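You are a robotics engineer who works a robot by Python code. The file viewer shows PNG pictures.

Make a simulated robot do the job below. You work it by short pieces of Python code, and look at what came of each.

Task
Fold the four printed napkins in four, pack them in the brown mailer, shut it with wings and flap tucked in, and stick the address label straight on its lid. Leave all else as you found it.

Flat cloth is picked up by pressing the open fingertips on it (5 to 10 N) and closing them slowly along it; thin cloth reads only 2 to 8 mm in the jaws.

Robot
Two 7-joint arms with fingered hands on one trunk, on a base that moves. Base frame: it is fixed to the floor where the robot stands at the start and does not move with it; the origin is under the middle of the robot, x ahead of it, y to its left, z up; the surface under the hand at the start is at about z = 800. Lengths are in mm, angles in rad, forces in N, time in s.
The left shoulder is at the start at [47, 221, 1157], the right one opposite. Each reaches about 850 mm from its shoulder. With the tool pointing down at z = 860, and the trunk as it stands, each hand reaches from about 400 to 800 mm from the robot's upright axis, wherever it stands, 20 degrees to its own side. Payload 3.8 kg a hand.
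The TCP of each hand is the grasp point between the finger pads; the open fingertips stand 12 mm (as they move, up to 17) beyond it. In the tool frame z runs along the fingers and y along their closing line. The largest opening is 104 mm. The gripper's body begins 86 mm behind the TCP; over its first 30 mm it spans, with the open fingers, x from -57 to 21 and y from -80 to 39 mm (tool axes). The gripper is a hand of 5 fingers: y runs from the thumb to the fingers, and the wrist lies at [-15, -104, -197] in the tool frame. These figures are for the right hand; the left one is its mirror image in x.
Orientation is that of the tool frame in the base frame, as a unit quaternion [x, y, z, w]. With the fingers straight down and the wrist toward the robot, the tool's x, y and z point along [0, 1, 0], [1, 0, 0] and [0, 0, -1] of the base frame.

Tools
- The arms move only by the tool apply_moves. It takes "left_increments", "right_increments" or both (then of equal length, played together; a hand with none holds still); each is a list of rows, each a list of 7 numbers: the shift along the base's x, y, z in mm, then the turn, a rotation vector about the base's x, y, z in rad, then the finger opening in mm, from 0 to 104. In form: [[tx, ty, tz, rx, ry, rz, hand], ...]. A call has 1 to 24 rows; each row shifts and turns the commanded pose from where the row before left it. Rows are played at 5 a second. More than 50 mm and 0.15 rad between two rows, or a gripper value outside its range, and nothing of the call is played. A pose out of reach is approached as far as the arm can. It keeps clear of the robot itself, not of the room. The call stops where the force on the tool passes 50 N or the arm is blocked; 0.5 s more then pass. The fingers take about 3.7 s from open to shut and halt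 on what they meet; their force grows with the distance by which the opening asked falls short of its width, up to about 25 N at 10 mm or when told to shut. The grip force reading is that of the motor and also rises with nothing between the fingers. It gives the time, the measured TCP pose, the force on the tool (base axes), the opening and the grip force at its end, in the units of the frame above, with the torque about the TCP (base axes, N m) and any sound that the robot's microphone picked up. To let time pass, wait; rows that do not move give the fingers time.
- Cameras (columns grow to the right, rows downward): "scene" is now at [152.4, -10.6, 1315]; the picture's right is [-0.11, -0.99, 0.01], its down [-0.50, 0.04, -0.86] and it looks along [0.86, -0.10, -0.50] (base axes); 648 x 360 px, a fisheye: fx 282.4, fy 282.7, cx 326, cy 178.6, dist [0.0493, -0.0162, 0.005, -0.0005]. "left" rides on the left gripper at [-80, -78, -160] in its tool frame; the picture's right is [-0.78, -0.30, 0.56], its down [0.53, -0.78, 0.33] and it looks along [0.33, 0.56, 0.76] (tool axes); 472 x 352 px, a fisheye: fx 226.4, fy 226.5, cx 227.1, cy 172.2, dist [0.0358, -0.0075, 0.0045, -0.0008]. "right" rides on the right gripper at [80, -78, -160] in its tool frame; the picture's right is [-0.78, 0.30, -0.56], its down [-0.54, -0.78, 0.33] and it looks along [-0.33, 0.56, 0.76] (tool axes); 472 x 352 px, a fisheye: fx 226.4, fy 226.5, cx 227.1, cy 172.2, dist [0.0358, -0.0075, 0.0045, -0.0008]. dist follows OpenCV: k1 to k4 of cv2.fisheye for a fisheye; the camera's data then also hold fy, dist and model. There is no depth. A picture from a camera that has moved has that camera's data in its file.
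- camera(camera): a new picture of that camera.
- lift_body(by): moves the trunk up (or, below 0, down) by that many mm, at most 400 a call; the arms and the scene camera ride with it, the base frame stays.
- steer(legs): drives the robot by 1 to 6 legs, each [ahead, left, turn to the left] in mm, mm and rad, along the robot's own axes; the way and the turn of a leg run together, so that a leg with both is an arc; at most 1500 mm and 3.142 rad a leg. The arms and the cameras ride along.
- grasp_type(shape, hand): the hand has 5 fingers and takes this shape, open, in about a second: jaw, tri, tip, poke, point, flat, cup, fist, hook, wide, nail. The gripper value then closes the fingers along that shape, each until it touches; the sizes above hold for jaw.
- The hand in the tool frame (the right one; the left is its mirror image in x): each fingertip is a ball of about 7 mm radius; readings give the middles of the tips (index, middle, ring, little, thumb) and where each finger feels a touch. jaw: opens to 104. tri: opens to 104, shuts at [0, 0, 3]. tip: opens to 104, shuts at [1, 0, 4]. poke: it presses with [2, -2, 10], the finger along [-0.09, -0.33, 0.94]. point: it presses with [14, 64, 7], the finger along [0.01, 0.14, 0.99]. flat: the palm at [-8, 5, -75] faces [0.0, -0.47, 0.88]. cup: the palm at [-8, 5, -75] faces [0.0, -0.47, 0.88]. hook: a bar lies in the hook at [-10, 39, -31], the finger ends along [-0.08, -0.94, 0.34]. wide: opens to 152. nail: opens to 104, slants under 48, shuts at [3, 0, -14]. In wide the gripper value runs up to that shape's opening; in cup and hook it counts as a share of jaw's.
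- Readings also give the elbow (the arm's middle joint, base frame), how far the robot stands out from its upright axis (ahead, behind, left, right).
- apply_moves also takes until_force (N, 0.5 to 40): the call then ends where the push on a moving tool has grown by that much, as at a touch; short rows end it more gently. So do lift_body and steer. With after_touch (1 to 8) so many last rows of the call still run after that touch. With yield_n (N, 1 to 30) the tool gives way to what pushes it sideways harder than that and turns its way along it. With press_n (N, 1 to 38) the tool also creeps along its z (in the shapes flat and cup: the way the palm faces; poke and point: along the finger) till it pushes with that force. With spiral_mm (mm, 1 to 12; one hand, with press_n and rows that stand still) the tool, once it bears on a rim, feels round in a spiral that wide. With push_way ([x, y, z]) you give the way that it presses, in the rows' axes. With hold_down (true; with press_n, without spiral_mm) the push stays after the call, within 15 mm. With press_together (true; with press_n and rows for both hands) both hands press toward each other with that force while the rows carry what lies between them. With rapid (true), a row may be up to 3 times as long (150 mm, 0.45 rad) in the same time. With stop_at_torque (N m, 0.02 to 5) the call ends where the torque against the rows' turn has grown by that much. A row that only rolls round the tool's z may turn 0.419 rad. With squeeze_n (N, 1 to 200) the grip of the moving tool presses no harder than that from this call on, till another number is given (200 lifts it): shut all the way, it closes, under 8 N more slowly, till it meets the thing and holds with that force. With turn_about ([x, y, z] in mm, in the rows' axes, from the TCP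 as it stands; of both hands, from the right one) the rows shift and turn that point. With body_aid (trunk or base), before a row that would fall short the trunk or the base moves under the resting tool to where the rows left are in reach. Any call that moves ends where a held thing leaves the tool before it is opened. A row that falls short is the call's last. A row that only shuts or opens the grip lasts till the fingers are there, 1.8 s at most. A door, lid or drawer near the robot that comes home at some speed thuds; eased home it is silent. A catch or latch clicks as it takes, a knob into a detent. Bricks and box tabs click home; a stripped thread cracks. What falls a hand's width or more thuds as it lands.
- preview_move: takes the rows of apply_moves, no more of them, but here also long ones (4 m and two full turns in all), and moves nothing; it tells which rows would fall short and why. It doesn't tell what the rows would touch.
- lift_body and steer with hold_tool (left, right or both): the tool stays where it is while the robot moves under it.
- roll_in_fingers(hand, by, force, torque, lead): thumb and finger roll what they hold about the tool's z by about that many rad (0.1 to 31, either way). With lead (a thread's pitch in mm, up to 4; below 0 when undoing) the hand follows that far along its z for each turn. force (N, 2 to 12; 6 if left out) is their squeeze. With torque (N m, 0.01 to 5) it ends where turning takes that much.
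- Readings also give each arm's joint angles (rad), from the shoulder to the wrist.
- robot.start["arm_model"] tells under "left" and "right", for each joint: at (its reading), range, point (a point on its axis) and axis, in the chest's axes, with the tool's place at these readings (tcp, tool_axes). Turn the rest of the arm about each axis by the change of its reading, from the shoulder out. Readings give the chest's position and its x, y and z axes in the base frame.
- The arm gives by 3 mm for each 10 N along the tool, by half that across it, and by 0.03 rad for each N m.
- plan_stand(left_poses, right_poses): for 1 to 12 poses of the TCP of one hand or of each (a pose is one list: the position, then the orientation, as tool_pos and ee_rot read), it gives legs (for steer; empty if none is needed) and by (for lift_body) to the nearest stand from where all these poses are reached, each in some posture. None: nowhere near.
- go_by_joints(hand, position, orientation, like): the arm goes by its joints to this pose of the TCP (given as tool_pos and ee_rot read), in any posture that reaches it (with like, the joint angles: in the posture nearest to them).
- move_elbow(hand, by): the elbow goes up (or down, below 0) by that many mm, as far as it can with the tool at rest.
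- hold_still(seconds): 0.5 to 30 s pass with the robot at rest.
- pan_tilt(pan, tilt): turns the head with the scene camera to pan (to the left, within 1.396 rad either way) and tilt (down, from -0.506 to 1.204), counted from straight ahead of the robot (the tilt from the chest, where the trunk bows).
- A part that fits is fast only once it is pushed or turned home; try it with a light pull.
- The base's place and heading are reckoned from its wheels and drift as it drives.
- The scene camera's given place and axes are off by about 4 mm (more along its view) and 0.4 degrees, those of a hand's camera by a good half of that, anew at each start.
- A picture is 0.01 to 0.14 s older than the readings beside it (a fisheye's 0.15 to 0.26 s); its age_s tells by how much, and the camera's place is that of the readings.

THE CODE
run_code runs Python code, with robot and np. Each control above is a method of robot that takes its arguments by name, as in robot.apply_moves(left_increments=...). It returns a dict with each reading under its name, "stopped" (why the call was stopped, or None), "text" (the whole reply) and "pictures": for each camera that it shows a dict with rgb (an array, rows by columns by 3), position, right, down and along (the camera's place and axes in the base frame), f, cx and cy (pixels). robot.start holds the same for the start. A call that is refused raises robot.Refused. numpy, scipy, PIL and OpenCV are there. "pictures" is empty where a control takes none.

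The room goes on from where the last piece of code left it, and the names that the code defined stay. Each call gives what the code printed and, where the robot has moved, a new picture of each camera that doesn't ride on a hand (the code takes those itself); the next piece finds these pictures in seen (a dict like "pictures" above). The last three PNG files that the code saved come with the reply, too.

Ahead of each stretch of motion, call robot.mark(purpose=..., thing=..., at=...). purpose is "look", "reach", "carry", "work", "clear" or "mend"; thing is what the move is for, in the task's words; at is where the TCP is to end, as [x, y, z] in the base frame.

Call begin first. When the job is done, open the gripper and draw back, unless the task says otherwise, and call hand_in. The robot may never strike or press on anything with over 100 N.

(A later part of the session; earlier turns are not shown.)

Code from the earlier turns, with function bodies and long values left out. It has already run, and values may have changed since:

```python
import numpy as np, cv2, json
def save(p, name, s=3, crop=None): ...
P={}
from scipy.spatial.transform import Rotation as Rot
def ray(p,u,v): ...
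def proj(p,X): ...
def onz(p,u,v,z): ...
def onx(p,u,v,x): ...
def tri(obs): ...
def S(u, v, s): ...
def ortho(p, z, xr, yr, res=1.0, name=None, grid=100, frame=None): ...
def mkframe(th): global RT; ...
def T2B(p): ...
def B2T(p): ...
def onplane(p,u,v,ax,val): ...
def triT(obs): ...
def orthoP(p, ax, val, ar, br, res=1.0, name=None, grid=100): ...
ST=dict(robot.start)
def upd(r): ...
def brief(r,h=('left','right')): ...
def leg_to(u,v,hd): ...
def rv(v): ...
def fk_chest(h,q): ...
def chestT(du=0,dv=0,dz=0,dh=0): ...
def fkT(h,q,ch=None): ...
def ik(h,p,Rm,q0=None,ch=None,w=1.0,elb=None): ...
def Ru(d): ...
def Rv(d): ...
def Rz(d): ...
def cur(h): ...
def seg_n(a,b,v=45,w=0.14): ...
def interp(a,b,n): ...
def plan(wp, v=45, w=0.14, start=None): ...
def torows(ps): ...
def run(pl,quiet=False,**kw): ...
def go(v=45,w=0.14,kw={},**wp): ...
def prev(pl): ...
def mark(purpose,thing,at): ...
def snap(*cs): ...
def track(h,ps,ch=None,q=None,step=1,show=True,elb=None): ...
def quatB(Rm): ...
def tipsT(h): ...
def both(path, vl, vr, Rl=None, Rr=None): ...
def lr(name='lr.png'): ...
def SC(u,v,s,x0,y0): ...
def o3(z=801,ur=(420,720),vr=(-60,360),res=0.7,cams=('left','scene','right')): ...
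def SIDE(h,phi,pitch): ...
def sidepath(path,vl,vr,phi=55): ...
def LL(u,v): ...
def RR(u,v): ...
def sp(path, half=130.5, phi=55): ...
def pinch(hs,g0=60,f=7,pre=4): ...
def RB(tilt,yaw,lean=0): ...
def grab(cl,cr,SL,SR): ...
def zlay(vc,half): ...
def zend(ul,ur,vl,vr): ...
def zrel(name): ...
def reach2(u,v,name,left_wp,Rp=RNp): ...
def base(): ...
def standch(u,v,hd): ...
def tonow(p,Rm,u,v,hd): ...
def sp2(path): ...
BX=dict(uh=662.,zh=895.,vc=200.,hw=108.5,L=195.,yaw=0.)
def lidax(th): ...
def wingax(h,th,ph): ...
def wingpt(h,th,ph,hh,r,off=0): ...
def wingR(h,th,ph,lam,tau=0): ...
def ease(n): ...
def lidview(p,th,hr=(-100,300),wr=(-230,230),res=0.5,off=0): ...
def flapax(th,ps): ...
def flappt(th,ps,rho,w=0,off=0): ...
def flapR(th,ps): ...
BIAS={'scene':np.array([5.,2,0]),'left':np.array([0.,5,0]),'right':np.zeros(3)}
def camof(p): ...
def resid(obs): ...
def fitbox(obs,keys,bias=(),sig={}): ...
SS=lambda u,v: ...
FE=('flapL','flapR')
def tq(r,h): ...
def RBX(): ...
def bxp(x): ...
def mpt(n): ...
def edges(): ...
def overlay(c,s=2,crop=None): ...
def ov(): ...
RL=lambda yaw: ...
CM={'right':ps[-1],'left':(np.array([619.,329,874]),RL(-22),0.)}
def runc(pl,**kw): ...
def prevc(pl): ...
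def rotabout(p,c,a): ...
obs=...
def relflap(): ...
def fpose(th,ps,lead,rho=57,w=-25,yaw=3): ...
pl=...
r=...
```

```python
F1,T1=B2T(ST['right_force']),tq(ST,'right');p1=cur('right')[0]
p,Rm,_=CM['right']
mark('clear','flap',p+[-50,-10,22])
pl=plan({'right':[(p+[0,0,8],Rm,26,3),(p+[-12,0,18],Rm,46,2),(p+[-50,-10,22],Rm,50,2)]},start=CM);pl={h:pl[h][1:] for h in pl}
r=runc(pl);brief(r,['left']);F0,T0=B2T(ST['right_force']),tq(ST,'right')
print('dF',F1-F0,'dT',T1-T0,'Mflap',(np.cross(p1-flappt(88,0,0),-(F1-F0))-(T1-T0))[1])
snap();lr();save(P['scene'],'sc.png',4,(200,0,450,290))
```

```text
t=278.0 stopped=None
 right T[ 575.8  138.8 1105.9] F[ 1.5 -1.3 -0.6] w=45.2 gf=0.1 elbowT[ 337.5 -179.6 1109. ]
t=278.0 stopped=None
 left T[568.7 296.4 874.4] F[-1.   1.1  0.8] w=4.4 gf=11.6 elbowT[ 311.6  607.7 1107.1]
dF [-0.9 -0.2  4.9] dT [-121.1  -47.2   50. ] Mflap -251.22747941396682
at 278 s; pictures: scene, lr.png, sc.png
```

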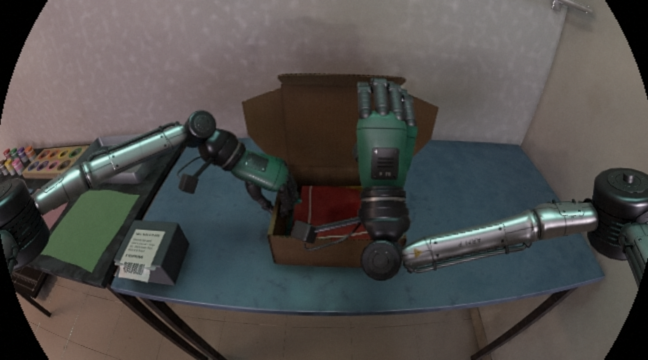

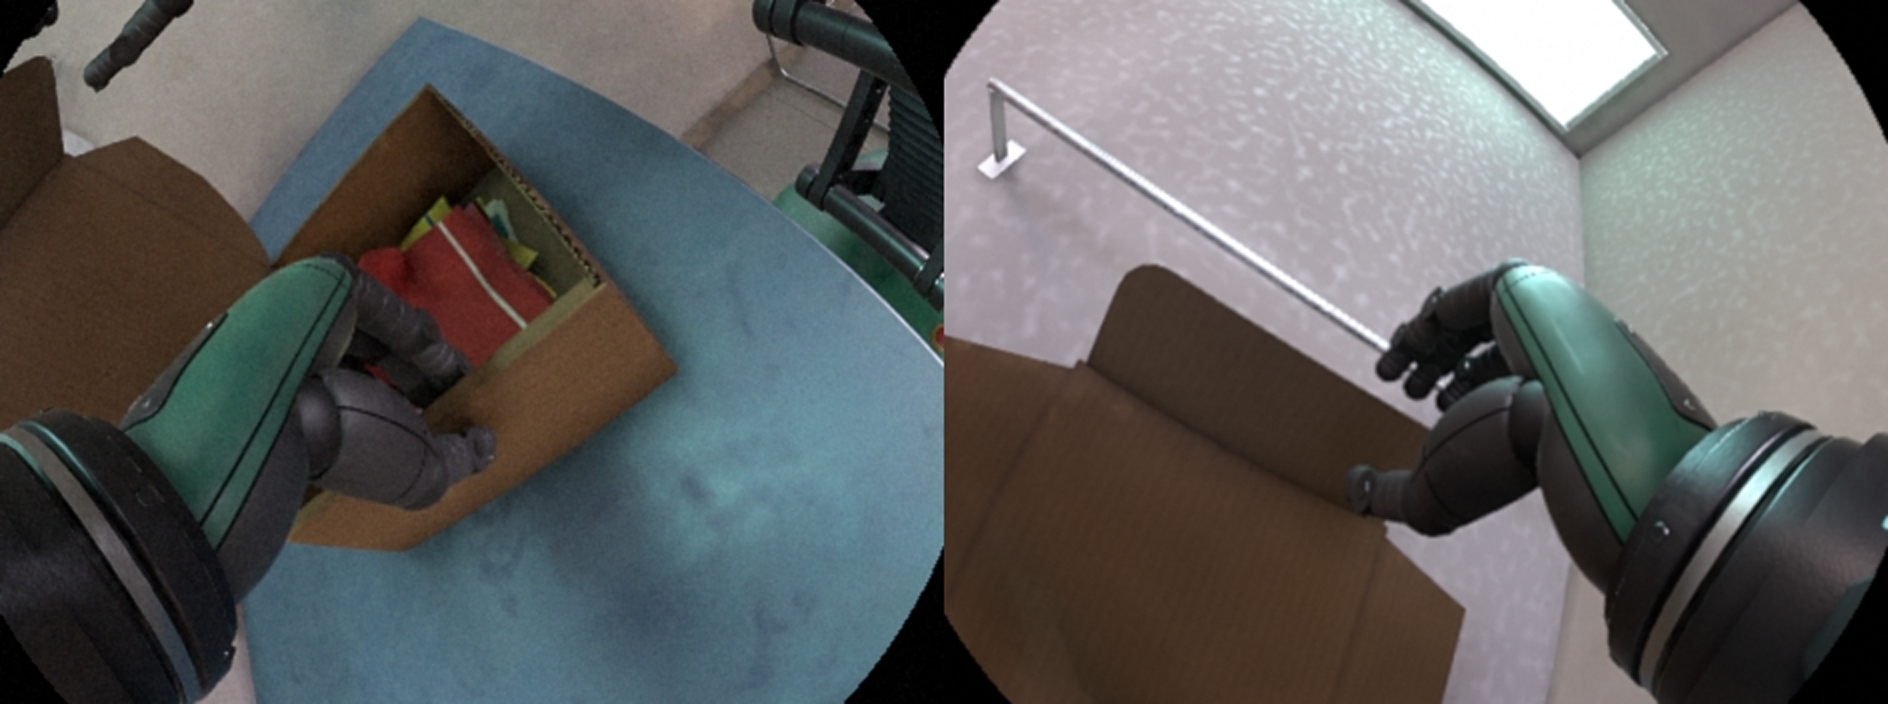

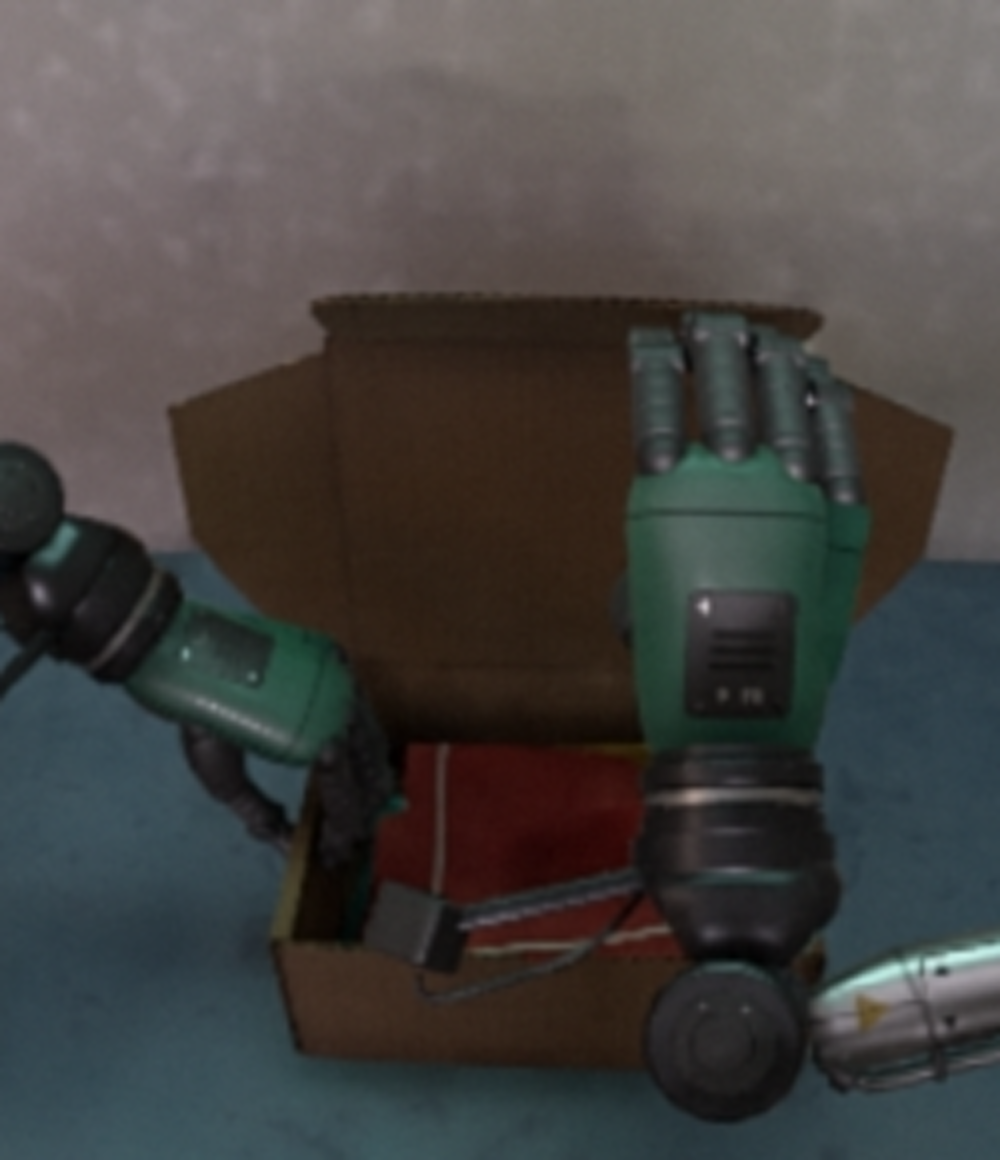

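```python
obs=[('lidL',RR(1081,361)),('lidR',RR(1386,524)),('wtopR',RR(1465,609)),(FE,RR(1170,270)),(FE,RR(1300,349)),(FE,RR(1410,420)),
('wtopL',SS(166,411)),('wbotL',SS(191,532)),('wbotR',SS(925,552)),('wtopR',SS(955,429)),('FrimL',SS(273,938)),('FbotL',SS(300,1050)),(FE,SS(360,296)),(FE,SS(560,296)),(FE,SS(760,306)),
('FrimL',LL(608,284)),('FbotL',LL(678,373)),('BbotL',LL(406,550)),('FrimR',LL(429,84)),('wtopR',LL(136,136)),('lidR',LL(66,154))]
BX.update(th=90,ps=60)
fitbox(obs,['uh','vc','yaw','th','ps'],('left',));ov()
```

```text
{'uh': 692.2, 'vc': 172.0, 'yaw': -1.8, 'th': 87.6, 'ps': 52.1} {'left': array([-10.4,   2.2,   3.2])}
res [6.4 8.  6.5 1.7 3.6 1.7 0.5 2.8 2.2 1.2 2.  1.9 0.8 0.6 1.5 1.2 0.1 1.8 1.2 1.9 2.2]
at 278 s; pictures: ov.png, ovs.png
```

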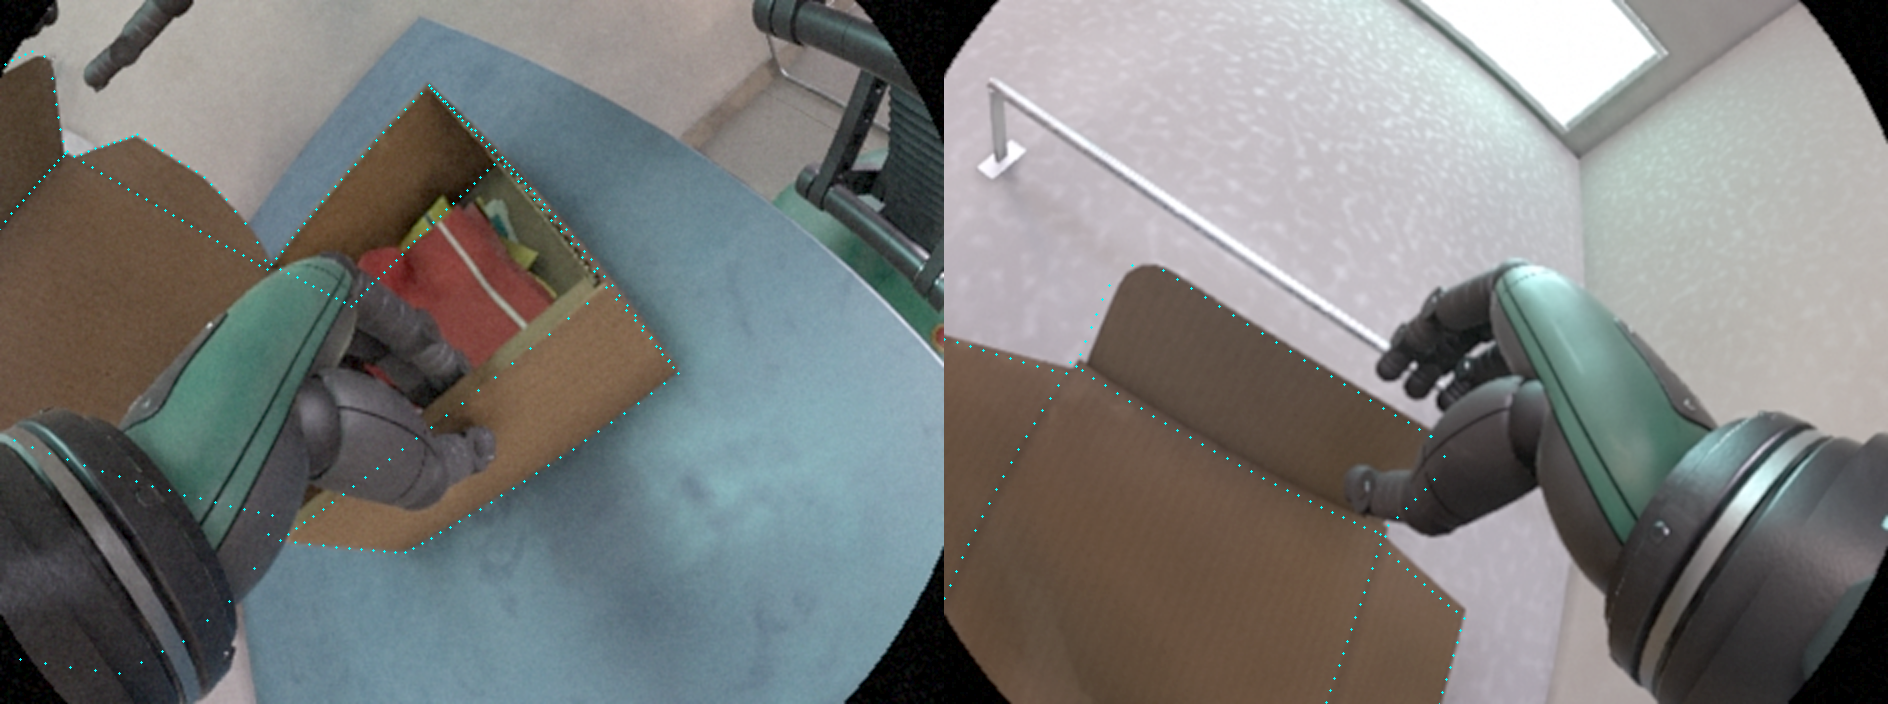

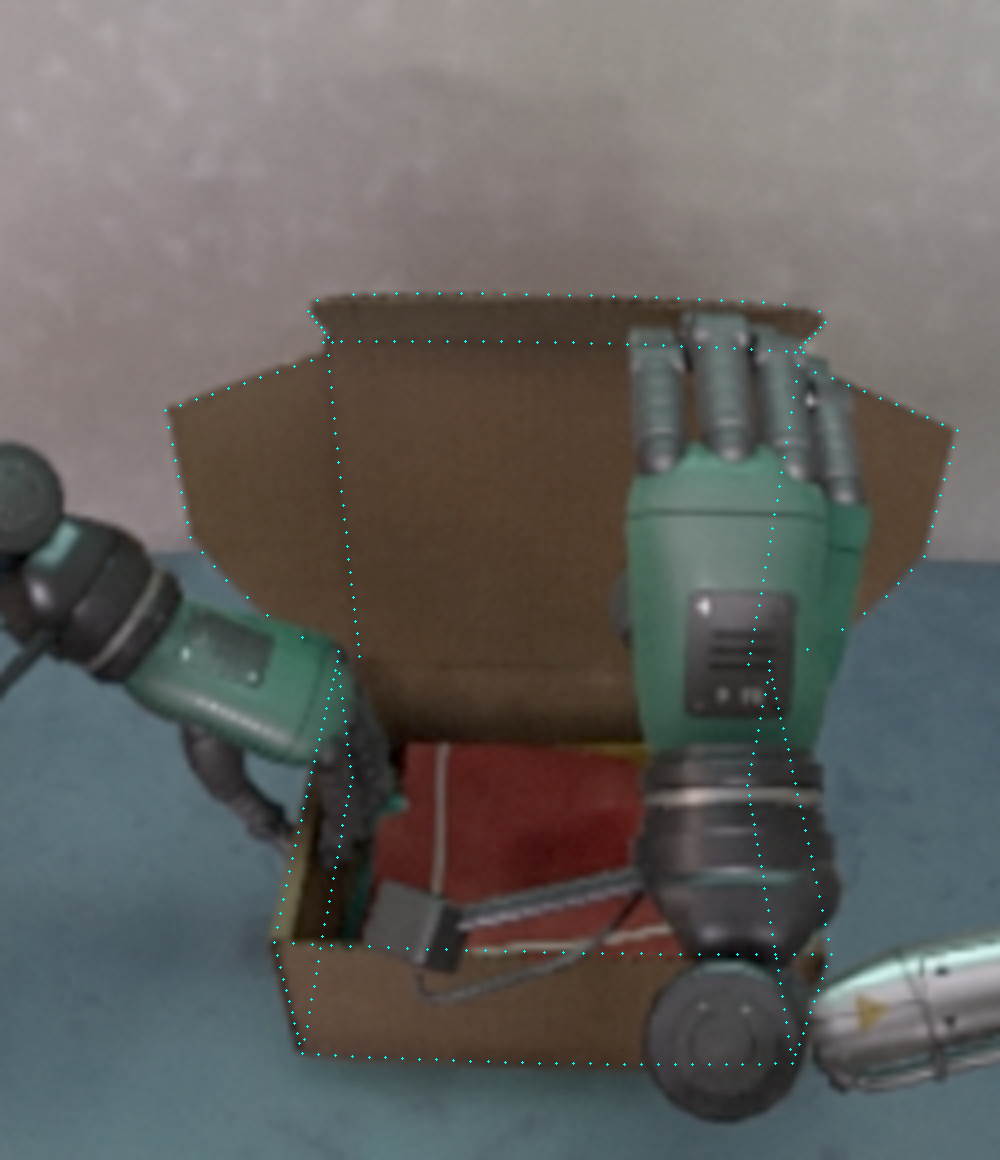

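```python
def caps(h,p,Rm,g):
    s=1 if h=='right' else -1;C=[]
    def ch(pts,name):
        for a,b in zip(pts[:-1],pts[1:]):
            for t in np.linspace(0,1,5): C.append((name,*(np.array(a,float)*(1-t)+np.array(b,float)*t)))
    ch([(0,-8-g/2,3,7),(2,-14-g*.42,-28,9),(5,-30-g*.22,-65,14),(5,-50,-105,18)],'thumb')
    for n,x,y,z in (('index',6,7,4),('middle',-11,7,4),('ring',-27,8,0),('little',-42,10,-12)):
        ch([(x,y+g/2,z,7),(x,22+g*.42,z-22,8),(x,38+g*.28,z*.7-45,9),(x*1.1,25,-85+z*.3,11)],n)
    ch([(0,20,-92,20),(0,-40,-125,22)],'palm');ch([(-36,20,-95,20),(-30,-40,-125,22)],'palm')
    ch([(-15,-50,-128,36),(-15,-104,-197,40)],'flange');C.append(('wrist',-15,-104,-197,56))
    ch([(15,-85,-175,8),(80,-84,-170,10)],'bracket');C.append(('cam',80,-80,-165,24))
    N=[c[0] for c in C];A=np.array([c[1:] for c in C],float);A[:,0]*=s
    return N,A[:,:3]@Rm.T+p,A[:,3]
from matplotlib.path import Path as MP
```

```text
Traceback (most recent call last):
  File "code104", line 14, in <module>
    from matplotlib.path import Path as MP
ModuleNotFoundError: No module named 'matplotlib'
at 278 s; pictures: none, as the robot has not moved
```

```python
def polyd(X,o,a,b,poly):
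    n=np.cross(a,b);d=X-o;q=np.stack([d@a,d@b],1);pl=np.array(poly,np.float32)
    e=np.array([max(0,-cv2.pointPolygonTest(pl,(float(x),float(y)),True)) for x,y in q]);return np.hypot(e,d@n)
WP=[(5,0),(8,12),(18,32),(33,50),(57,70),(85,86),(162,86),(191,0)]
def panels(th,pL,pR,ps):
    Y=RBX();e1,n=lidax(th);ev=np.array([0,1.,0]);hw=BX['hw'];W=BX['W']/2;D=BX['D'];Z=np.array([0,0,1.]);U=np.array([1.,0,0])
    o={'lid':(bxp([0,0,0]),Y@e1,Y@ev,[(0,-hw),(BX['L'],-hw),(BX['L'],hw),(0,hw)]),
       'flap':(flappt(th,0,0),Y@flapax(th,ps)[0],Y@ev,[(0,-108),(57,-108),(74,-101),(81,-85),(81,85),(74,101),(57,108),(0,108)]),
       'front':(bxp([-D+3,0,0]),Y@ev,Z,[(-W,0),(W,0),(W,-92),(-W,-92)]),'back':(bxp([0,0,0]),Y@ev,Z,[(-W,0),(W,0),(W,-92),(-W,-92)]),
       'wallL':(bxp([0,W-2,0]),Y@U,Z,[(0,0),(-D,0),(-D,-92),(0,-92)]),'wallR':(bxp([0,-W+2,0]),Y@U,Z,[(0,0),(-D,0),(-D,-92),(0,-92)])}
    for h,ph in (('left',pL),('right',pR)):
        e1,d,m,e=wingax(h,th,ph);o['wing'+h[0].upper()]=(wingpt(h,th,ph,0,0),Y@e1,Y@d,WP)
    return o
def clear(poses,st,thr=12):
    H={h:caps(h,*poses[h]) for h in poses};out=[]
    for h,(N,X,R) in H.items():
        for k,pn in panels(*st).items():
            d=polyd(X,*pn)-R-1.5;best={}
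            for n,x in zip(N,d):
                if x<thr and x<best.get(n,99): best[n]=x
            if best: out.append(h[0]+'-'+k+':'+','.join('%s %.0f'%(n[:3],x) for n,x in best.items()))
    if len(H)==2:
        (N1,X1,R1),(N2,X2,R2)=H.values();d=np.linalg.norm(X1[:,None]-X2[None],axis=2)-R1[:,None]-R2[None];i,j=np.unravel_index(d.argmin(),d.shape);out.append('hands %s/%s %.0f'%(N1[i],N2[j],d[i,j]))
    return ' | '.join(out)
BX.update(yaw=0.)
for lam in (15,25,35):
  for dz in (0,100):
    C,c=chestT();ch=(C,c+[0,0,dz]);print('lam',lam,'dz',dz)
    ps_=[(wingpt('right',th,ph,135,46),wingR('right',th,phh,lam,0)) for th,ph,phh in [(87,0,0),(87,15,25),(87,30,40),(87,45,50),(87,60,60),(85,78,72),(80,96,88),(70,96,88),(60,96,88),(50,96,88),(38,96,88)]]
    q=np.array([1.5,1.0,-1.2,1.8,1.2,-1.5,1.0]);o=[]
    for i,p in enumerate(ps_):
        q,e,er,pts=ik('right',p[0],p[1],q,ch)
        if i in (0,4,6,8,10): print(i,np.round(q,2).tolist(),'%.0f'%e,pts[3].round())
```

```text
lam 15 dz 0
0 [1.51, 0.84, -1.14, 1.56, 1.17, -1.15, 0.77] 0 [ 305. -224. 1123.]
4 [1.54, 0.6, -1.22, 1.7, 0.71, -1.88, 1.98] 0 [ 347. -166. 1121.]
6 [1.85, 0.44, -1.64, 1.61, 1.04, -1.98, 2.71] 0 [ 367. -121. 1190.]
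8 [1.66, 0.6, -1.63, 1.99, 0.65, -1.98, 2.97] 8 [ 349. -165. 1140.]
10 [0.68, 0.46, -1.08, 2.07, -0.64, -1.98, 2.67] 0 [ 247. -129.  926.]
lam 15 dz 100
0 [1.35, 0.86, -1.22, 1.57, 1.06, -0.96, 0.82] 0 [ 294. -227. 1189.]
4 [1.32, 0.61, -1.23, 1.71, 0.53, -1.77, 2.04] 0 [ 333. -167. 1166.]
6 [1.49, 0.44, -1.49, 1.6, 0.71, -1.98, 2.7] 0 [ 364. -120. 1197.]
8 [1.28, 0.55, -1.53, 1.89, 0.29, -1.98, 2.97] 3 [ 334. -151. 1145.]
10 [0.68, 0.48, -1.27, 1.86, -0.6, -1.88, 2.97] 0 [ 241. -134. 1025.]
lam 25 dz 0
0 [1.43, 0.89, -1.07, 1.55, 1.3, -1.04, 0.74] 0 [ 292. -234. 1111.]
4 [1.44, 0.68, -1.15, 1.84, 0.6, -1.8, 2.08] 0 [ 331. -187. 1101.]
6 [1.79, 0.49, -1.62, 1.74, 0.87, -1.98, 2.84] 0 [ 363. -135. 1175.]
8 [1.46, 0.66, -1.52, 2.08, 0.31, -1.98, 2.97] 11 [ 335. -178. 1093.]
10 [0.62, 0.47, -1.11, 2.03, -0.81, -1.89, 2.8] 0 [ 231. -132.  918.]
lam 25 dz 100
0 [1.28, 0.9, -1.15, 1.54, 1.22, -0.83, 0.75] 0 [ 281. -236. 1180.]
4 [1.19, 0.68, -1.14, 1.83, 0.39, -1.68, 2.12] 0 [ 312. -185. 1143.]
6 [1.4, 0.47, -1.45, 1.71, 0.51, -1.98, 2.79] 0 [ 354. -130. 1174.]
8 [0.87, 0.48, -1.21, 1.91, -0.26, -1.98, 2.77] 0 [ 283. -135. 1059.]
10 [0.4, 0.38, -1.03, 1.79, -0.99, -1.67, 2.97] 0 [ 180. -108.  986.]
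lam 35 dz 0
0 [1.34, 0.92, -1.0, 1.53, 1.44, -0.94, 0.69] 0 [ 281. -241. 1097.]
4 [1.29, 0.74, -1.05, 1.96, 0.45, -1.71, 2.16] 0 [ 312. -201. 1072.]
6 [1.74, 0.52, -1.63, 1.84, 0.7, -1.98, 2.96] 0 [ 360. -144. 1161.]
8 [0.75, 0.39, -0.96, 2.06, -0.57, -1.98, 2.51] 0 [ 268. -112.  935.]
10 [0.61, 0.49, -1.17, 1.97, -0.95, -1.84, 2.97] 0 [ 227. -136.  917.]
lam 35 dz 100
0 [1.18, 0.92, -1.06, 1.5, 1.41, -0.73, 0.62] 0 [ 271. -240. 1167.]
4 [0.97, 0.69, -0.97, 1.93, 0.19, -1.58, 2.15] 0 [ 282. -191. 1104.]
6 [0.86, 0.33, -0.94, 1.79, -0.25, -1.98, 2.43] 0 [ 294.  -96. 1052.]
8 [0.69, 0.45, -1.11, 1.9, -0.57, -1.86, 2.79] 0 [ 249. -126. 1027.]
10 [-0.01, -0.02, -0.54, 1.74, -1.57, -1.16, 2.97] 4 [ 75.  -4. 960.]
at 278 s; pictures: none, as the robot has not moved
```

```python
BX.update(yaw=-1.8,th=87.6,ps=53.,pL=0.,pR=0.,hw=111.5)
LAM=50;PH,PR=146,64
OFF={'left':np.array([-6.,3,3]),'right':np.array([0.,0,0])}
def wpin(h,th,ph,phh,g,back=0):
    Rm=wingR(h,th,phh,LAM);p=wingpt(h,th,ph,PH,PR)-wingR(h,th,ph,LAM)[:,2]*back
    return (p+OFF[h],Rm,float(g))
def tipI(h,g): return np.array([5.5*(1 if h=='right' else -1),6.5+g/2,4.3])
def wpush(h,th,ph,phh,g,thh,r=None,hh=148.):
    Rm=wingR(h,thh,phh,LAM)
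    if r is None: r=57-7*np.radians(ph-phh)*0.8
    return (wingpt(h,th,ph,hh,r,8.0)-Rm@tipI(h,g)+OFF[h],Rm,float(g))
th=87.6
seq=[(0,10),(6,16),(13,23),(21,30),(29,36),(37,42),(45,47),(53,52),(61,57),(68,61)]
S1=[((th,a,a,53),{h:wpin(h,th,a,b,0) for h in OFF}) for a,b in seq]
S2=[((th,a,a,53),{h:wpush(h,th,a,b,g,th) for h in OFF}) for a,b,g in [(70,61,6),(73,60,12),(76,57,18),(80,52,24),(84,46,30),(88,39,36),(92,32,42),(95,25,46),(97,20,46)]]
S3=[((t,97,97,53),{h:wpush(h,t,97,20,46,87.6-0.25*(87.6-t)) for h in OFF}) for t in (80,70,60,50,40,32,28)]
def nob(ps_): return {h:(ps_[h][0]-OFF[h],*ps_[h][1:]) for h in ps_}
q={'left':np.array([1.4,0.95,-1.0,1.5,1.7,-1,0.6]),'right':np.array([1.3,0.9,-0.9,1.5,1.6,-1,0.6])}
for st,ps_ in S1[::3]+S2[::2]+S3:
    s=''
    for h in q:
        q[h],e,er,pts=ik(h,ps_[h][0],ps_[h][1],q[h]);s+=' %s %s e%.0f'%(h[0],np.round(q[h][4:],1).tolist(),e)
    print(st[:2],ps_['right'][0],s,'\n     ',clear(nob(ps_),st,6))
```

```text
(87.6, 0) [ 680.6   -3.2 1038.7]  l [1.4, -0.7, 1.0] e0 r [1.4, -0.7, 1.0] e0 
      l-wingL:thu -1,ind -0,mid -2,rin -4 | r-wingR:thu -1,ind -0,mid -2,rin -4 | hands index/index 326
(87.6, 21) [ 657.8    1.8 1037.7]  l [0.8, -0.9, 1.8] e0 r [0.8, -0.9, 1.7] e0 
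      l-wingL:thu -1,ind -1,mid -2,rin -3 | r-wingR:thu -1,ind -1,mid -2,rin -3 | hands thumb/thumb 317
(87.6, 45) [ 636.    17.  1036.8]  l [0.4, -1.3, 2.1] e0 r [0.4, -1.3, 2.1] e0 
      l-wingL:thu -1,ind -1,mid -2,rin -1 | r-wingR:thu -1,ind -1,mid -2,rin -1 | hands cam/cam 251
(87.6, 68) [ 622.6   38.7 1036.2]  l [0.2, -1.7, 2.3] e0 r [0.2, -1.7, 2.3] e0 
      l-wingL:thu -0,ind -2,mid -1,rin 2 | r-wingR:thu -0,ind -2,mid -1,rin 2 | hands wrist/wrist 133
(87.6, 70) [ 621.4   41.  1036.7]  l [0.2, -1.7, 2.3] e0 r [0.2, -1.7, 2.3] e0 
      l-wingL:thu 3,ind -0,mid 2,rin 5 | r-wingR:thu 3,ind -0,mid 2,rin 5 | hands wrist/wrist 128
(87.6, 76) [ 616.6   51.  1036.5]  l [0.2, -1.6, 2.3] e0 r [0.2, -1.6, 2.3] e0 
      l-wingL:ind -0,mid 4 | r-wingR:ind -0,mid 4 | hands wrist/wrist 135
(87.6, 84) [ 610.6   60.2 1036.2]  l [0.4, -1.4, 2.2] e0 r [0.3, -1.4, 2.2] e0 
      l-wingL:ind -0 | r-wingR:ind -0 | hands cam/cam 170
(87.6, 92) [ 604.5   65.8 1035.9]  l [0.6, -1.1, 2.0] e0 r [0.6, -1.1, 2.0] e0 
      l-wingL:ind -0 | r-wingR:ind -0 | hands thumb/thumb 169
(87.6, 97) [ 602.6   65.1 1035.9]  l [0.8, -0.9, 1.7] e0 r [0.8, -0.9, 1.7] e0 
      l-wingL:ind -0 | r-wingR:ind -0 | hands thumb/thumb 180
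(80, 97) [ 584.    65.7 1026.2]  l [0.7, -0.9, 1.8] e0 r [0.7, -0.8, 1.8] e0 
      l-wingL:ind -0 | r-wingR:ind -0 | hands thumb/thumb 180
(70, 97) [ 561.5   66.4 1009.7]  l [0.6, -0.8, 1.9] e0 r [0.6, -0.8, 1.9] e0 
      l-wingL:ind -0 | r-wingR:ind -0 | hands thumb/thumb 180
(60, 97) [542.1  67.  989.6]  l [0.4, -0.8, 2.0] e0 r [0.3, -0.7, 2.0] e0 
      l-wingL:ind -0 | r-wingR:ind -0 | hands thumb/thumb 180
(50, 97) [526.2  67.5 966.4]  l [0.1, -0.7, 2.1] e0 r [0.1, -0.7, 2.2] e0 
      l-wingL:ind -1 | r-wingR:ind -1 | hands thumb/thumb 180
(40, 97) [514.5  67.8 940.7]  l [-0.1, -0.7, 2.2] e0 r [-0.2, -0.6, 2.3] e0 
      l-wingL:ind -1 | r-wingR:ind -1 | hands thumb/thumb 180
(32, 97) [508.4  68.  918.9]  l [-0.3, -0.6, 2.3] e0 r [-0.4, -0.6, 2.4] e0 
      l-wingL:ind -1 | r-wingR:ind -1 | hands thumb/thumb 180
(28, 97) [506.4  68.1 907.7]  l [-0.4, -0.6, 2.4] e0 r [-0.5, -0.6, 2.5] e0 
      l-front:thu 3 | l-wallL:mid 4 | l-wingL:ind -1 | r-front:thu 3 | r-wallR:mid 4 | r-wingR:ind -1 | hands thumb/thumb 180
at 278 s; pictures: none, as the robot has not moved
```

```python
PRE={h:wpin(h,th,0,10,40,back=52) for h in OFF}
pL,RLc,_=CM['left'];pR,RRc,_=CM['right']
wp={'left':[(pL+[0,1,2],RLc,22,2),(pL+[0,2,48],RLc,34,2),((590,370,1010),Rz(35)@Ru(-12)@RLc,40),((650,415,1085),Rz(-18)@PRE['left'][1],40),PRE['left']],
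    'right':[(pR+[-6,-20,0],RRc,48,2),(pR+[-8,-55,0],Ru(8)@RRc,46,2),((590,-25,1112),Ru(25)@Rv(25)@RRc,42),((650,-68,1095),Rz(18)@PRE['right'][1],40),PRE['right']]}
pl=plan(wp,v=40,start=CM);print(len(pl['left']))
for i in range(0,len(pl['left'])): 
    print(i,pl['left'][i][0],pl['right'][i][0],clear(nob({h:pl[h][i] for h in pl}),(th,0,0,53),15))
r=prev(pl);track('left',pl['left'],step=4);track('right',pl['right'],step=4)
```

```text
23
0 [568. 297. 874.] [ 576.1  139.2 1104.6] l-wallL:thu -5,ind 2,mid 3,rin 5,lit 6 | hands palm/cam 126
1 [568.  297.5 875. ] [ 573.1  129.2 1104.6] l-wallL:thu 1,ind 7,mid 8,rin 10,lit 11 | hands palm/cam 133
2 [568. 298. 876.] [ 570.1  119.2 1104.6] l-wallL:thu 7,ind 12,mid 13,rin 15 | hands palm/cam 140
3 [568.  298.5 899. ] [ 569.1  101.7 1104.6] l-wallL:thu 11,ind 15 | hands palm/cam 142
4 [568. 299. 922.] [ 568.1   84.2 1104.6] hands index/cam 148
5 [572.4 313.2 939.6] [ 572.5   62.4 1106.1] hands index/cam 177
6 [576.8 327.4 957.2] [ 576.8   40.5 1107.5] hands index/cam 208
7 [581.2 341.6 974.8] [ 581.2   18.7 1109. ] hands index/cam 242
8 [585.6 355.8 992.4] [ 585.6   -3.2 1110.5] hands index/cam 277
9 [ 590.  370. 1010.] [ 590.  -25. 1112.] hands index/cam 315
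10 [ 596.   374.5 1017.5] [ 596.   -29.3 1110.3] hands index/thumb 344
11 [ 602.  379. 1025.] [ 602.   -33.6 1108.6] hands index/thumb 359
12 [ 608.   383.5 1032.5] [ 608.   -37.9 1106.9] hands index/thumb 373
13 [ 614.  388. 1040.] [ 614.   -42.2 1105.2] hands index/thumb 386
14 [ 620.   392.5 1047.5] [ 620.   -46.5 1103.5] hands index/thumb 397
15 [ 626.  397. 1055.] [ 626.   -50.8 1101.8] hands index/thumb 409
16 [ 632.   401.5 1062.5] [ 632.   -55.1 1100.1] hands index/thumb 421
17 [ 638.  406. 1070.] [ 638.   -59.4 1098.4] hands index/index 429
18 [ 644.   410.5 1077.5] [ 644.   -63.7 1096.7] hands index/index 437
19 [ 650.  415. 1085.] [ 650.  -68. 1095.] hands index/index 445
20 [ 661.8  406.8 1081.7] [ 659.3  -59.7 1087.4] hands index/index 434
21 [ 673.7  398.7 1078.4] [ 668.6  -51.3 1079.7] hands index/index 423
22 [ 685.5  390.5 1075.1] [ 678.   -43.  1072.1] hands thumb/thumb 402
22 rows: every row is in reach
left fingertips at the last pose, as now bent (base frame): [[788.0, 106.0, 1077.0], [791.0, 116.0, 1065.0], [794.0, 129.0, 1055.0], [800.0, 147.0, 1051.0], [770.0, 115.0, 1073.0]]
right fingertips at the last pose, as now bent (base frame): [[645.0, -297.0, 1076.0], [640.0, -307.0, 1063.0], [633.0, -319.0, 1052.0], [625.0, -335.0, 1049.0], [589.0, -266.0, 1070.0]]
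0 [568. 297. 874.] q [1.49, 0.8, -1.53, 1.5, 2.09, -1.01, -1.23] e 0.0 0.00 elb [ 310.9  608.8 1105.6] wr [ 577.6  421.1 1059.9]
4 [568. 299. 922.] q [1.57, 0.83, -1.5, 1.54, 2.11, -1.07, -1.16] e 0.0 0.00 elb [ 309.7  613.9 1124. ] wr [ 577.6  423.1 1107.9]
8 [585.6 355.8 992.4] q [1.63, 1.13, -1.48, 1.79, 2.02, -0.78, -0.75] e 0.0 0.00 elb [ 242.3  670.9 1144.8] wr [ 520.5  495.  1155. ]
12 [ 608.   383.5 1032.5] q [1.68, 1.16, -1.47, 1.69, 2.1, -0.78, -0.4] e 0.0 0.00 elb [ 235.1  675.2 1152. ] wr [ 531.9  535.1 1178.4]
16 [ 632.   401.5 1062.5] q [1.71, 1.12, -1.47, 1.52, 2.24, -0.84, -0.09] e 0.0 0.00 elb [ 245.2  669.2 1155.7] wr [ 557.6  570.4 1188.9]
20 [ 661.8  406.8 1081.7] q [1.76, 1.11, -1.53, 1.48, 2.21, -0.75, 0.34] e 0.0 0.00 elb [ 248.7  666.9 1162.4] wr [ 563.7  575.3 1191.5]
22 [ 685.5  390.5 1075.1] q [1.86, 1.09, -1.68, 1.59, 1.88, -0.55, 0.8] e 0.0 0.00 elb [ 251.8  664.2 1174. ] wr [ 554.5  534.9 1184.8]
0 [ 576.1  139.2 1104.6] q [1.57, 0.65, -1.95, 2.08, -1.02, -1.75, 1.86] e 0.0 0.00 elb [ 337.9 -178.2 1107.8] wr [384.5 125.7 989.9]
4 [ 568.1   84.2 1104.6] q [1.55, 0.8, -1.95, 2.16, -1.04, -1.78, 2.01] e 0.0 0.00 elb [ 311.5 -213.6 1107.3] wr [376.5  86.8 989.2]
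8 [ 585.6   -3.2 1110.5] q [1.66, 1.22, -1.84, 2.38, -0.62, -1.4, 2.25] e 0.0 0.00 elb [ 219.6 -287.7 1138.9] wr [ 366.5   -2.3 1065.5]
12 [ 608.   -37.9 1106.9] q [1.82, 1.49, -1.74, 2.29, -0.01, -0.68, 2.13] e 0.0 0.00 elb [ 146.1 -312.1 1154.1] wr [ 394.4  -96.3 1138.9]
16 [ 632.   -55.1 1100.1] q [1.93, 1.41, -1.71, 1.87, 1.74, -0.43, 0.68] e 0.0 0.00 elb [ 168.8 -306.6 1165.7] wr [ 474.1 -185.6 1190. ]
20 [ 659.3  -59.7 1087.4] q [1.82, 1.19, -1.6, 1.46, 2.26, -0.76, 0.31] e 0.0 0.00 elb [ 228.6 -283.1 1168. ] wr [ 550.8 -221.6 1197.1]
22 [ 678.   -43.  1072.1] q [1.9, 1.19, -1.73, 1.61, 1.92, -0.54, 0.76] e 0.0 0.00 elb [ 226.2 -283.9 1174.3] wr [ 538.1 -178.8 1181.8]
at 278 s; pictures: scene
```

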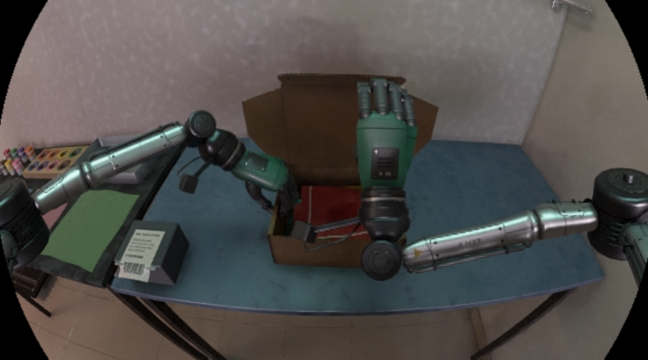

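```python
def slerp(A,B,t): return rv(Rot.from_matrix(B@A.T).as_rotvec()*t)@A
wp={'left':[(pL+[0,1,2],RLc,22,2),(pL+[0,2,48],RLc,34,2),((590,365,1010),slerp(RLc,PRE['left'][1],.45),40),((655,402,1078),slerp(RLc,PRE['left'][1],.9),40),PRE['left']],
    'right':[(pR+[-6,-15,0],RRc,48,2),(pR+[-8,-45,0],slerp(RRc,PRE['right'][1],.1),46,2),((590,-5,1105),slerp(RRc,PRE['right'][1],.5),42),((648,-52,1085),slerp(RRc,PRE['right'][1],.9),40),PRE['right']]}
pl=plan(wp,v=40,start=CM);print(len(pl['left']))
for i in range(3,len(pl['left'])):
    s=clear(nob({h:pl[h][i] for h in pl}),(th,0,0,53),15)
    if not s.startswith('hands'): print(i,s)
r=prev(pl)
for h in pl:
    qq=track(h,pl[h],step=4)
    track(h,[x[1][h] for x in S1+S2+S3],q=qq,step=9)
```

```text
21
3 l-wallL:thu 11,ind 15 | hands palm/cam 151
20 rows: every row is in reach
left fingertips at the last pose, as now bent (base frame): [[788.0, 107.0, 1077.0], [791.0, 116.0, 1065.0], [795.0, 129.0, 1055.0], [800.0, 147.0, 1051.0], [770.0, 115.0, 1073.0]]
right fingertips at the last pose, as now bent (base frame): [[646.0, -297.0, 1076.0], [641.0, -307.0, 1063.0], [634.0, -319.0, 1052.0], [626.0, -336.0, 1049.0], [590.0, -266.0, 1069.0]]
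0 [568. 297. 874.] q [1.49, 0.8, -1.53, 1.5, 2.09, -1.01, -1.23] e 0.0 0.00 elb [ 310.9  608.8 1105.6] wr [ 577.6  421.1 1059.9]
4 [568. 299. 922.] q [1.57, 0.83, -1.5, 1.54, 2.11, -1.07, -1.16] e 0.0 0.00 elb [ 309.7  613.9 1124. ] wr [ 577.6  423.1 1107.9]
8 [580.6 336.7 972.3] q [1.58, 0.99, -1.46, 1.57, 2.25, -0.97, -0.85] e 0.0 0.00 elb [ 276.2  646.6 1132.2] wr [ 567.9  493.7 1131.1]
12 [ 599.3  370.3 1019.7] q [1.62, 1.12, -1.46, 1.61, 2.3, -0.83, -0.45] e 0.0 0.00 elb [ 245.   669.2 1143.3] wr [ 548.8  542.7 1153.1]
16 [ 636.4  391.4 1058.6] q [1.73, 1.16, -1.55, 1.62, 2.19, -0.67, 0.09] e 0.0 0.00 elb [ 234.5  675.4 1157.5] wr [ 541.6  557.9 1174.2]
20 [ 685.5  390.5 1075.1] q [1.88, 1.09, -1.7, 1.59, 1.9, -0.54, 0.79] e 0.0 0.00 elb [ 251.7  664.  1176.4] wr [ 554.5  534.9 1184.8]
0 [ 685.6  350.6 1041.7] q [1.86, 1.03, -1.78, 1.63, 1.74, -0.43, 0.97] e 0.0 0.00 elb [ 266.9  653.6 1174.2] wr [ 554.6  495.  1151.4]
9 [ 625.1  312.5 1039.2] q [1.75, 0.82, -1.63, 2.12, 0.5, -1.52, 2.71] e 0.0 0.00 elb [ 312.2  612.9 1160.2] wr [ 428.9  305.3 1146.4]
18 [ 603.5  287.4 1038.9] q [1.8, 1.11, -1.69, 2.12, 0.8, -0.68, 2.03] e 0.0 0.00 elb [ 247.7  667.5 1163.9] wr [ 449.4  407.7 1147.7]
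25 [507.3 290.5 910.7] q [1.24, 1.25, -1.76, 2.34, -0.52, -0.74, 2.74] e 0.0 0.00 elb [ 195.9  687.2 1094.8] wr [330.6 411.5 975.3]
0 [ 576.1  139.2 1104.6] q [1.57, 0.65, -1.95, 2.08, -1.02, -1.75, 1.86] e 0.0 0.00 elb [ 337.9 -178.2 1107.8] wr [384.5 125.7 989.9]
4 [ 568.1   94.2 1104.6] q [1.6, 0.87, -1.94, 2.26, -0.91, -1.64, 1.97] e 0.0 0.00 elb [ 300.5 -228.1 1120.9] wr [ 363.3   77.6 1016.1]
8 [ 580.6   37.5 1104.8] q [1.72, 1.21, -1.86, 2.41, -0.54, -1.24, 2.16] e 0.0 0.00 elb [ 221.5 -287.1 1145.7] wr [ 361.     3.7 1079.2]
12 [ 598.3  -11.7 1102.1] q [1.85, 1.45, -1.78, 2.34, -0.02, -0.74, 2.11] e 0.0 0.00 elb [ 156.8 -309.9 1156. ] wr [ 386.3  -74.6 1136.3]
16 [ 631.4  -38.6 1090.7] q [2.0, 1.41, -1.82, 2.05, 0.9, -0.44, 1.54] e 0.0 0.00 elb [ 166.2 -307.2 1167. ] wr [ 448.6 -138.1 1172.7]
20 [ 678.   -43.  1072.1] q [1.9, 1.19, -1.73, 1.61, 1.91, -0.54, 0.76] e 0.0 0.00 elb [ 226.2 -283.9 1174.1] wr [ 538.1 -178.8 1181.8]
0 [ 680.6   -3.2 1038.7] q [1.88, 1.13, -1.8, 1.66, 1.76, -0.43, 0.94] e 0.0 0.00 elb [ 242.  -275.3 1172.2] wr [ 540.8 -139.1 1148.4]
9 [ 622.6   38.7 1036.2] q [1.77, 0.93, -1.67, 2.16, 0.5, -1.5, 2.72] e 0.0 0.00 elb [ 290.  -240.5 1162.8] wr [ 427.2   58.2 1143.3]
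18 [ 602.6   65.1 1035.9] q [1.82, 1.22, -1.73, 2.15, 0.8, -0.66, 2.02] e 0.0 0.00 elb [ 219.5 -287.9 1163.3] wr [ 441.2  -45.3 1144.6]
25 [506.4  68.1 907.7] q [1.31, 1.35, -1.85, 2.36, -0.59, -0.74, 2.82] e 0.0 0.00 elb [ 174.8 -301.9 1109.6] wr [322.4 -41.6 972.2]
at 278 s; pictures: scene
```

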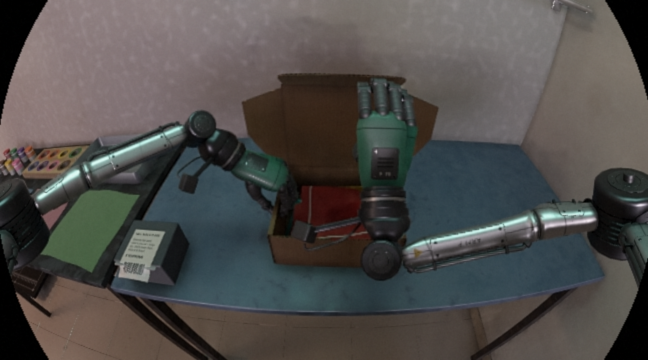

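```python
mark('clear','mailer',pl['left'][4][0]);runc({h:pl[h][1:5] for h in pl},quiet=True)
mark('reach','wings',wpin('left',th,0,10,0)[0]);r=runc({h:pl[h][5:] for h in pl})
snap();ov();print([np.round(r[h+'_joint angles'],2) for h in pl])
```

```text
t=283.6 stopped=None
 left T[ 686.2  390.2 1075.6] F[ 0.4  0.1 -0.6] w=41.1 gf=0.1 elbowT[ 251.9  663.8 1179. ]
 right T[ 678.6  -42.5 1072.5] F[ 1.1 -0.4 -0.4] w=39.0 gf=0.1 elbowT[ 227.2 -282.8 1179. ]
[array([ 1.9,  1.1, -1.7,  1.6,  1.9, -0.5,  0.8]), array([ 1.9,  1.2, -1.8,  1.6,  1.9, -0.6,  0.7])]
at 284 s; pictures: scene, ov.png, ovs.png
```

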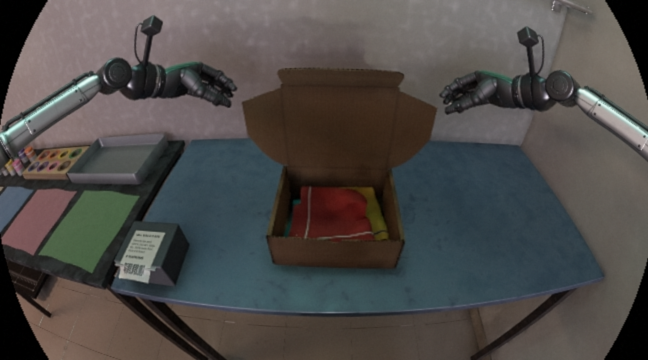

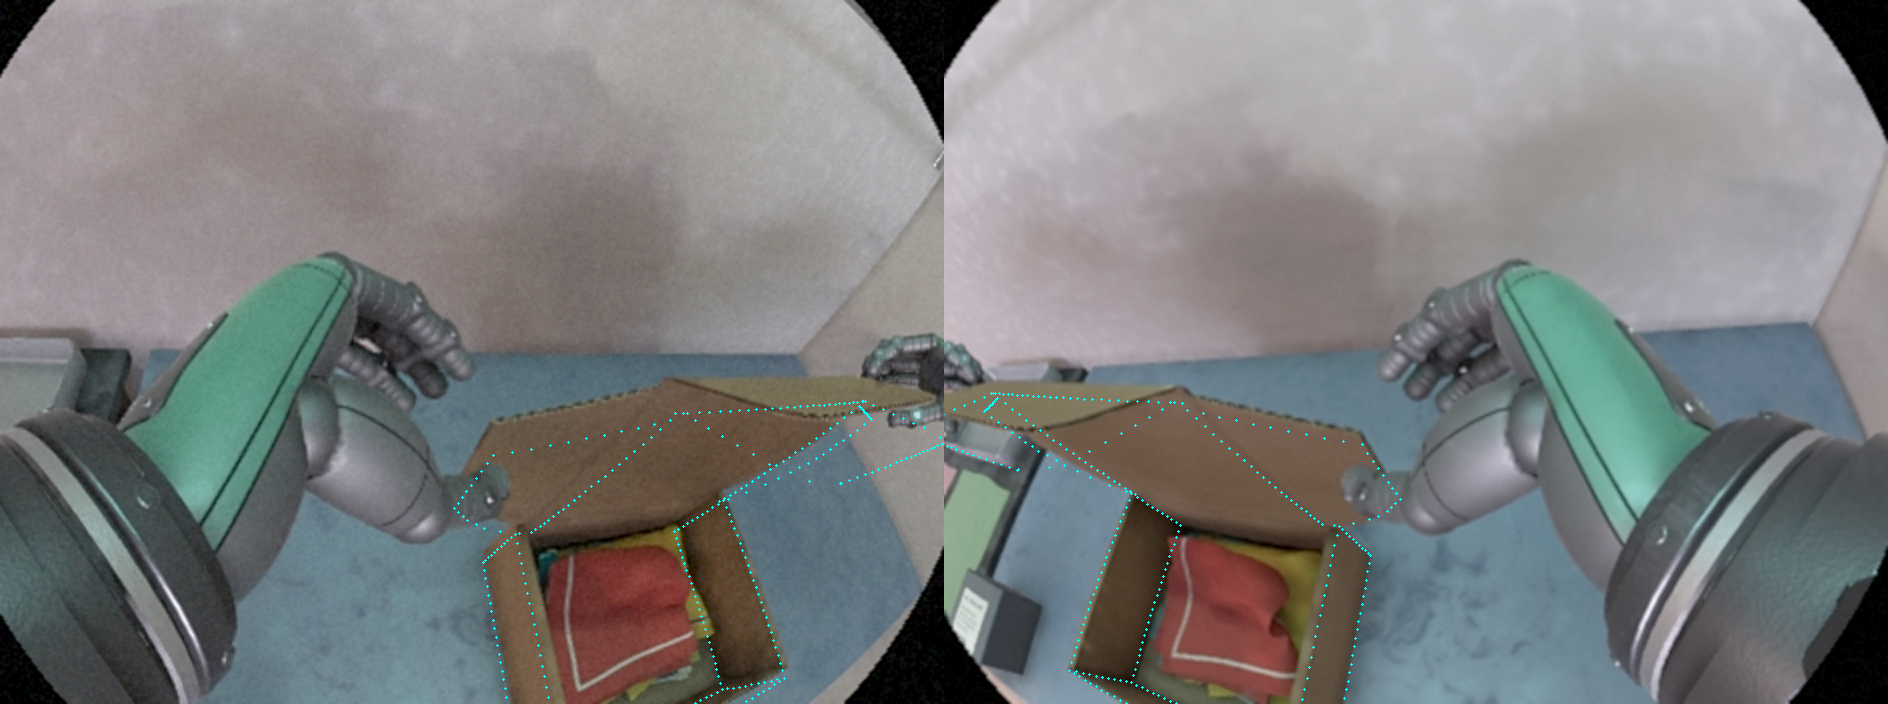

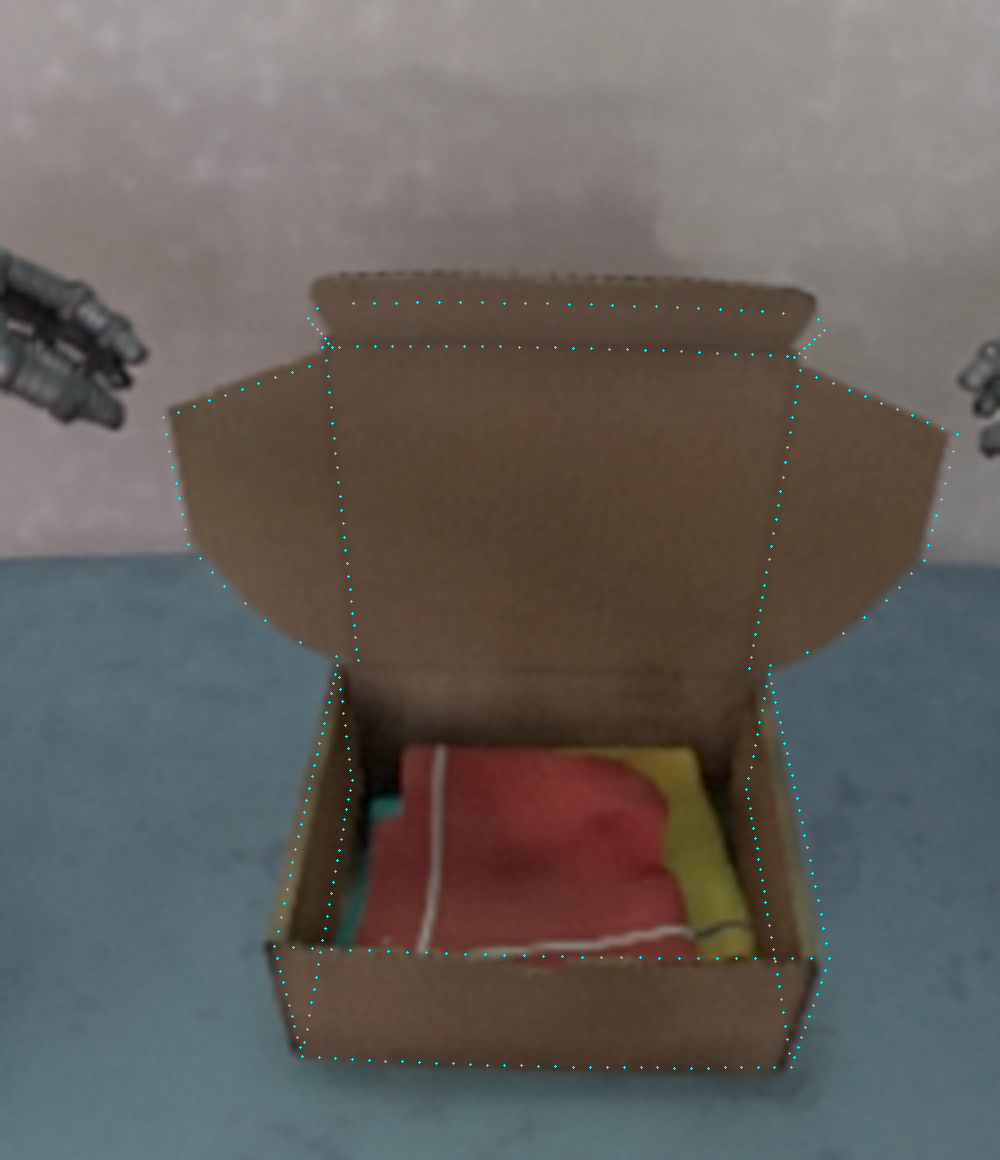

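```python
obs=[('wtopL',LL(494,422)),('lidL',LL(668,378)),('BrimL',LL(518,530)),('BbotL',LL(483,562)),('FrimR',LL(787,666)),('BrimR',LL(724,497)),
('wtopR',RR(1361,433)),('lidR',RR(1182,386)),('BrimR',RR(1338,528)),('BbotR',RR(1371,555)),('FrimL',RR(1068,668)),('BrimL',RR(1133,492)),
('wtopL',SS(168,412)),('wbotL',SS(191,533)),('wtopR',SS(948,433)),('wbotR',SS(922,555)),('FrimL',SS(267,943)),('FrimR',SS(818,963)),('FbotL',SS(293,1053)),('FbotR',SS(783,1072)),('BrimL',SS(335,665)),('BrimR',SS(766,672)),(FE,SS(360,272)),(FE,SS(560,273)),(FE,SS(770,285))]
BIAS['left']=np.array([-4.,3,3])
fitbox(obs,['uh','vc','zh','yaw','th','ps','pL','pR'],('left','right'),sig=dict(zh=2,pL=2,pR=2));ov()
```

```text
{'uh': 692.4, 'vc': 174.2, 'zh': 892.2, 'yaw': -2.1, 'th': 90.9, 'ps': 50.0, 'pL': -1.5, 'pR': 1.3} {'left': array([-6. , -2.9,  5.3]), 'right': array([-0.1, -1. ,  0.2])}
res [0.4 3.  2.9 6.  7.4 1.3 0.5 3.4 1.3 2.  0.7 2.1 2.5 2.4 2.1 2.1 1.1 2.5 2.1 2.  0.5 1.9 0.5 0.4 0.9]
at 284 s; pictures: ov.png, ovs.png
```

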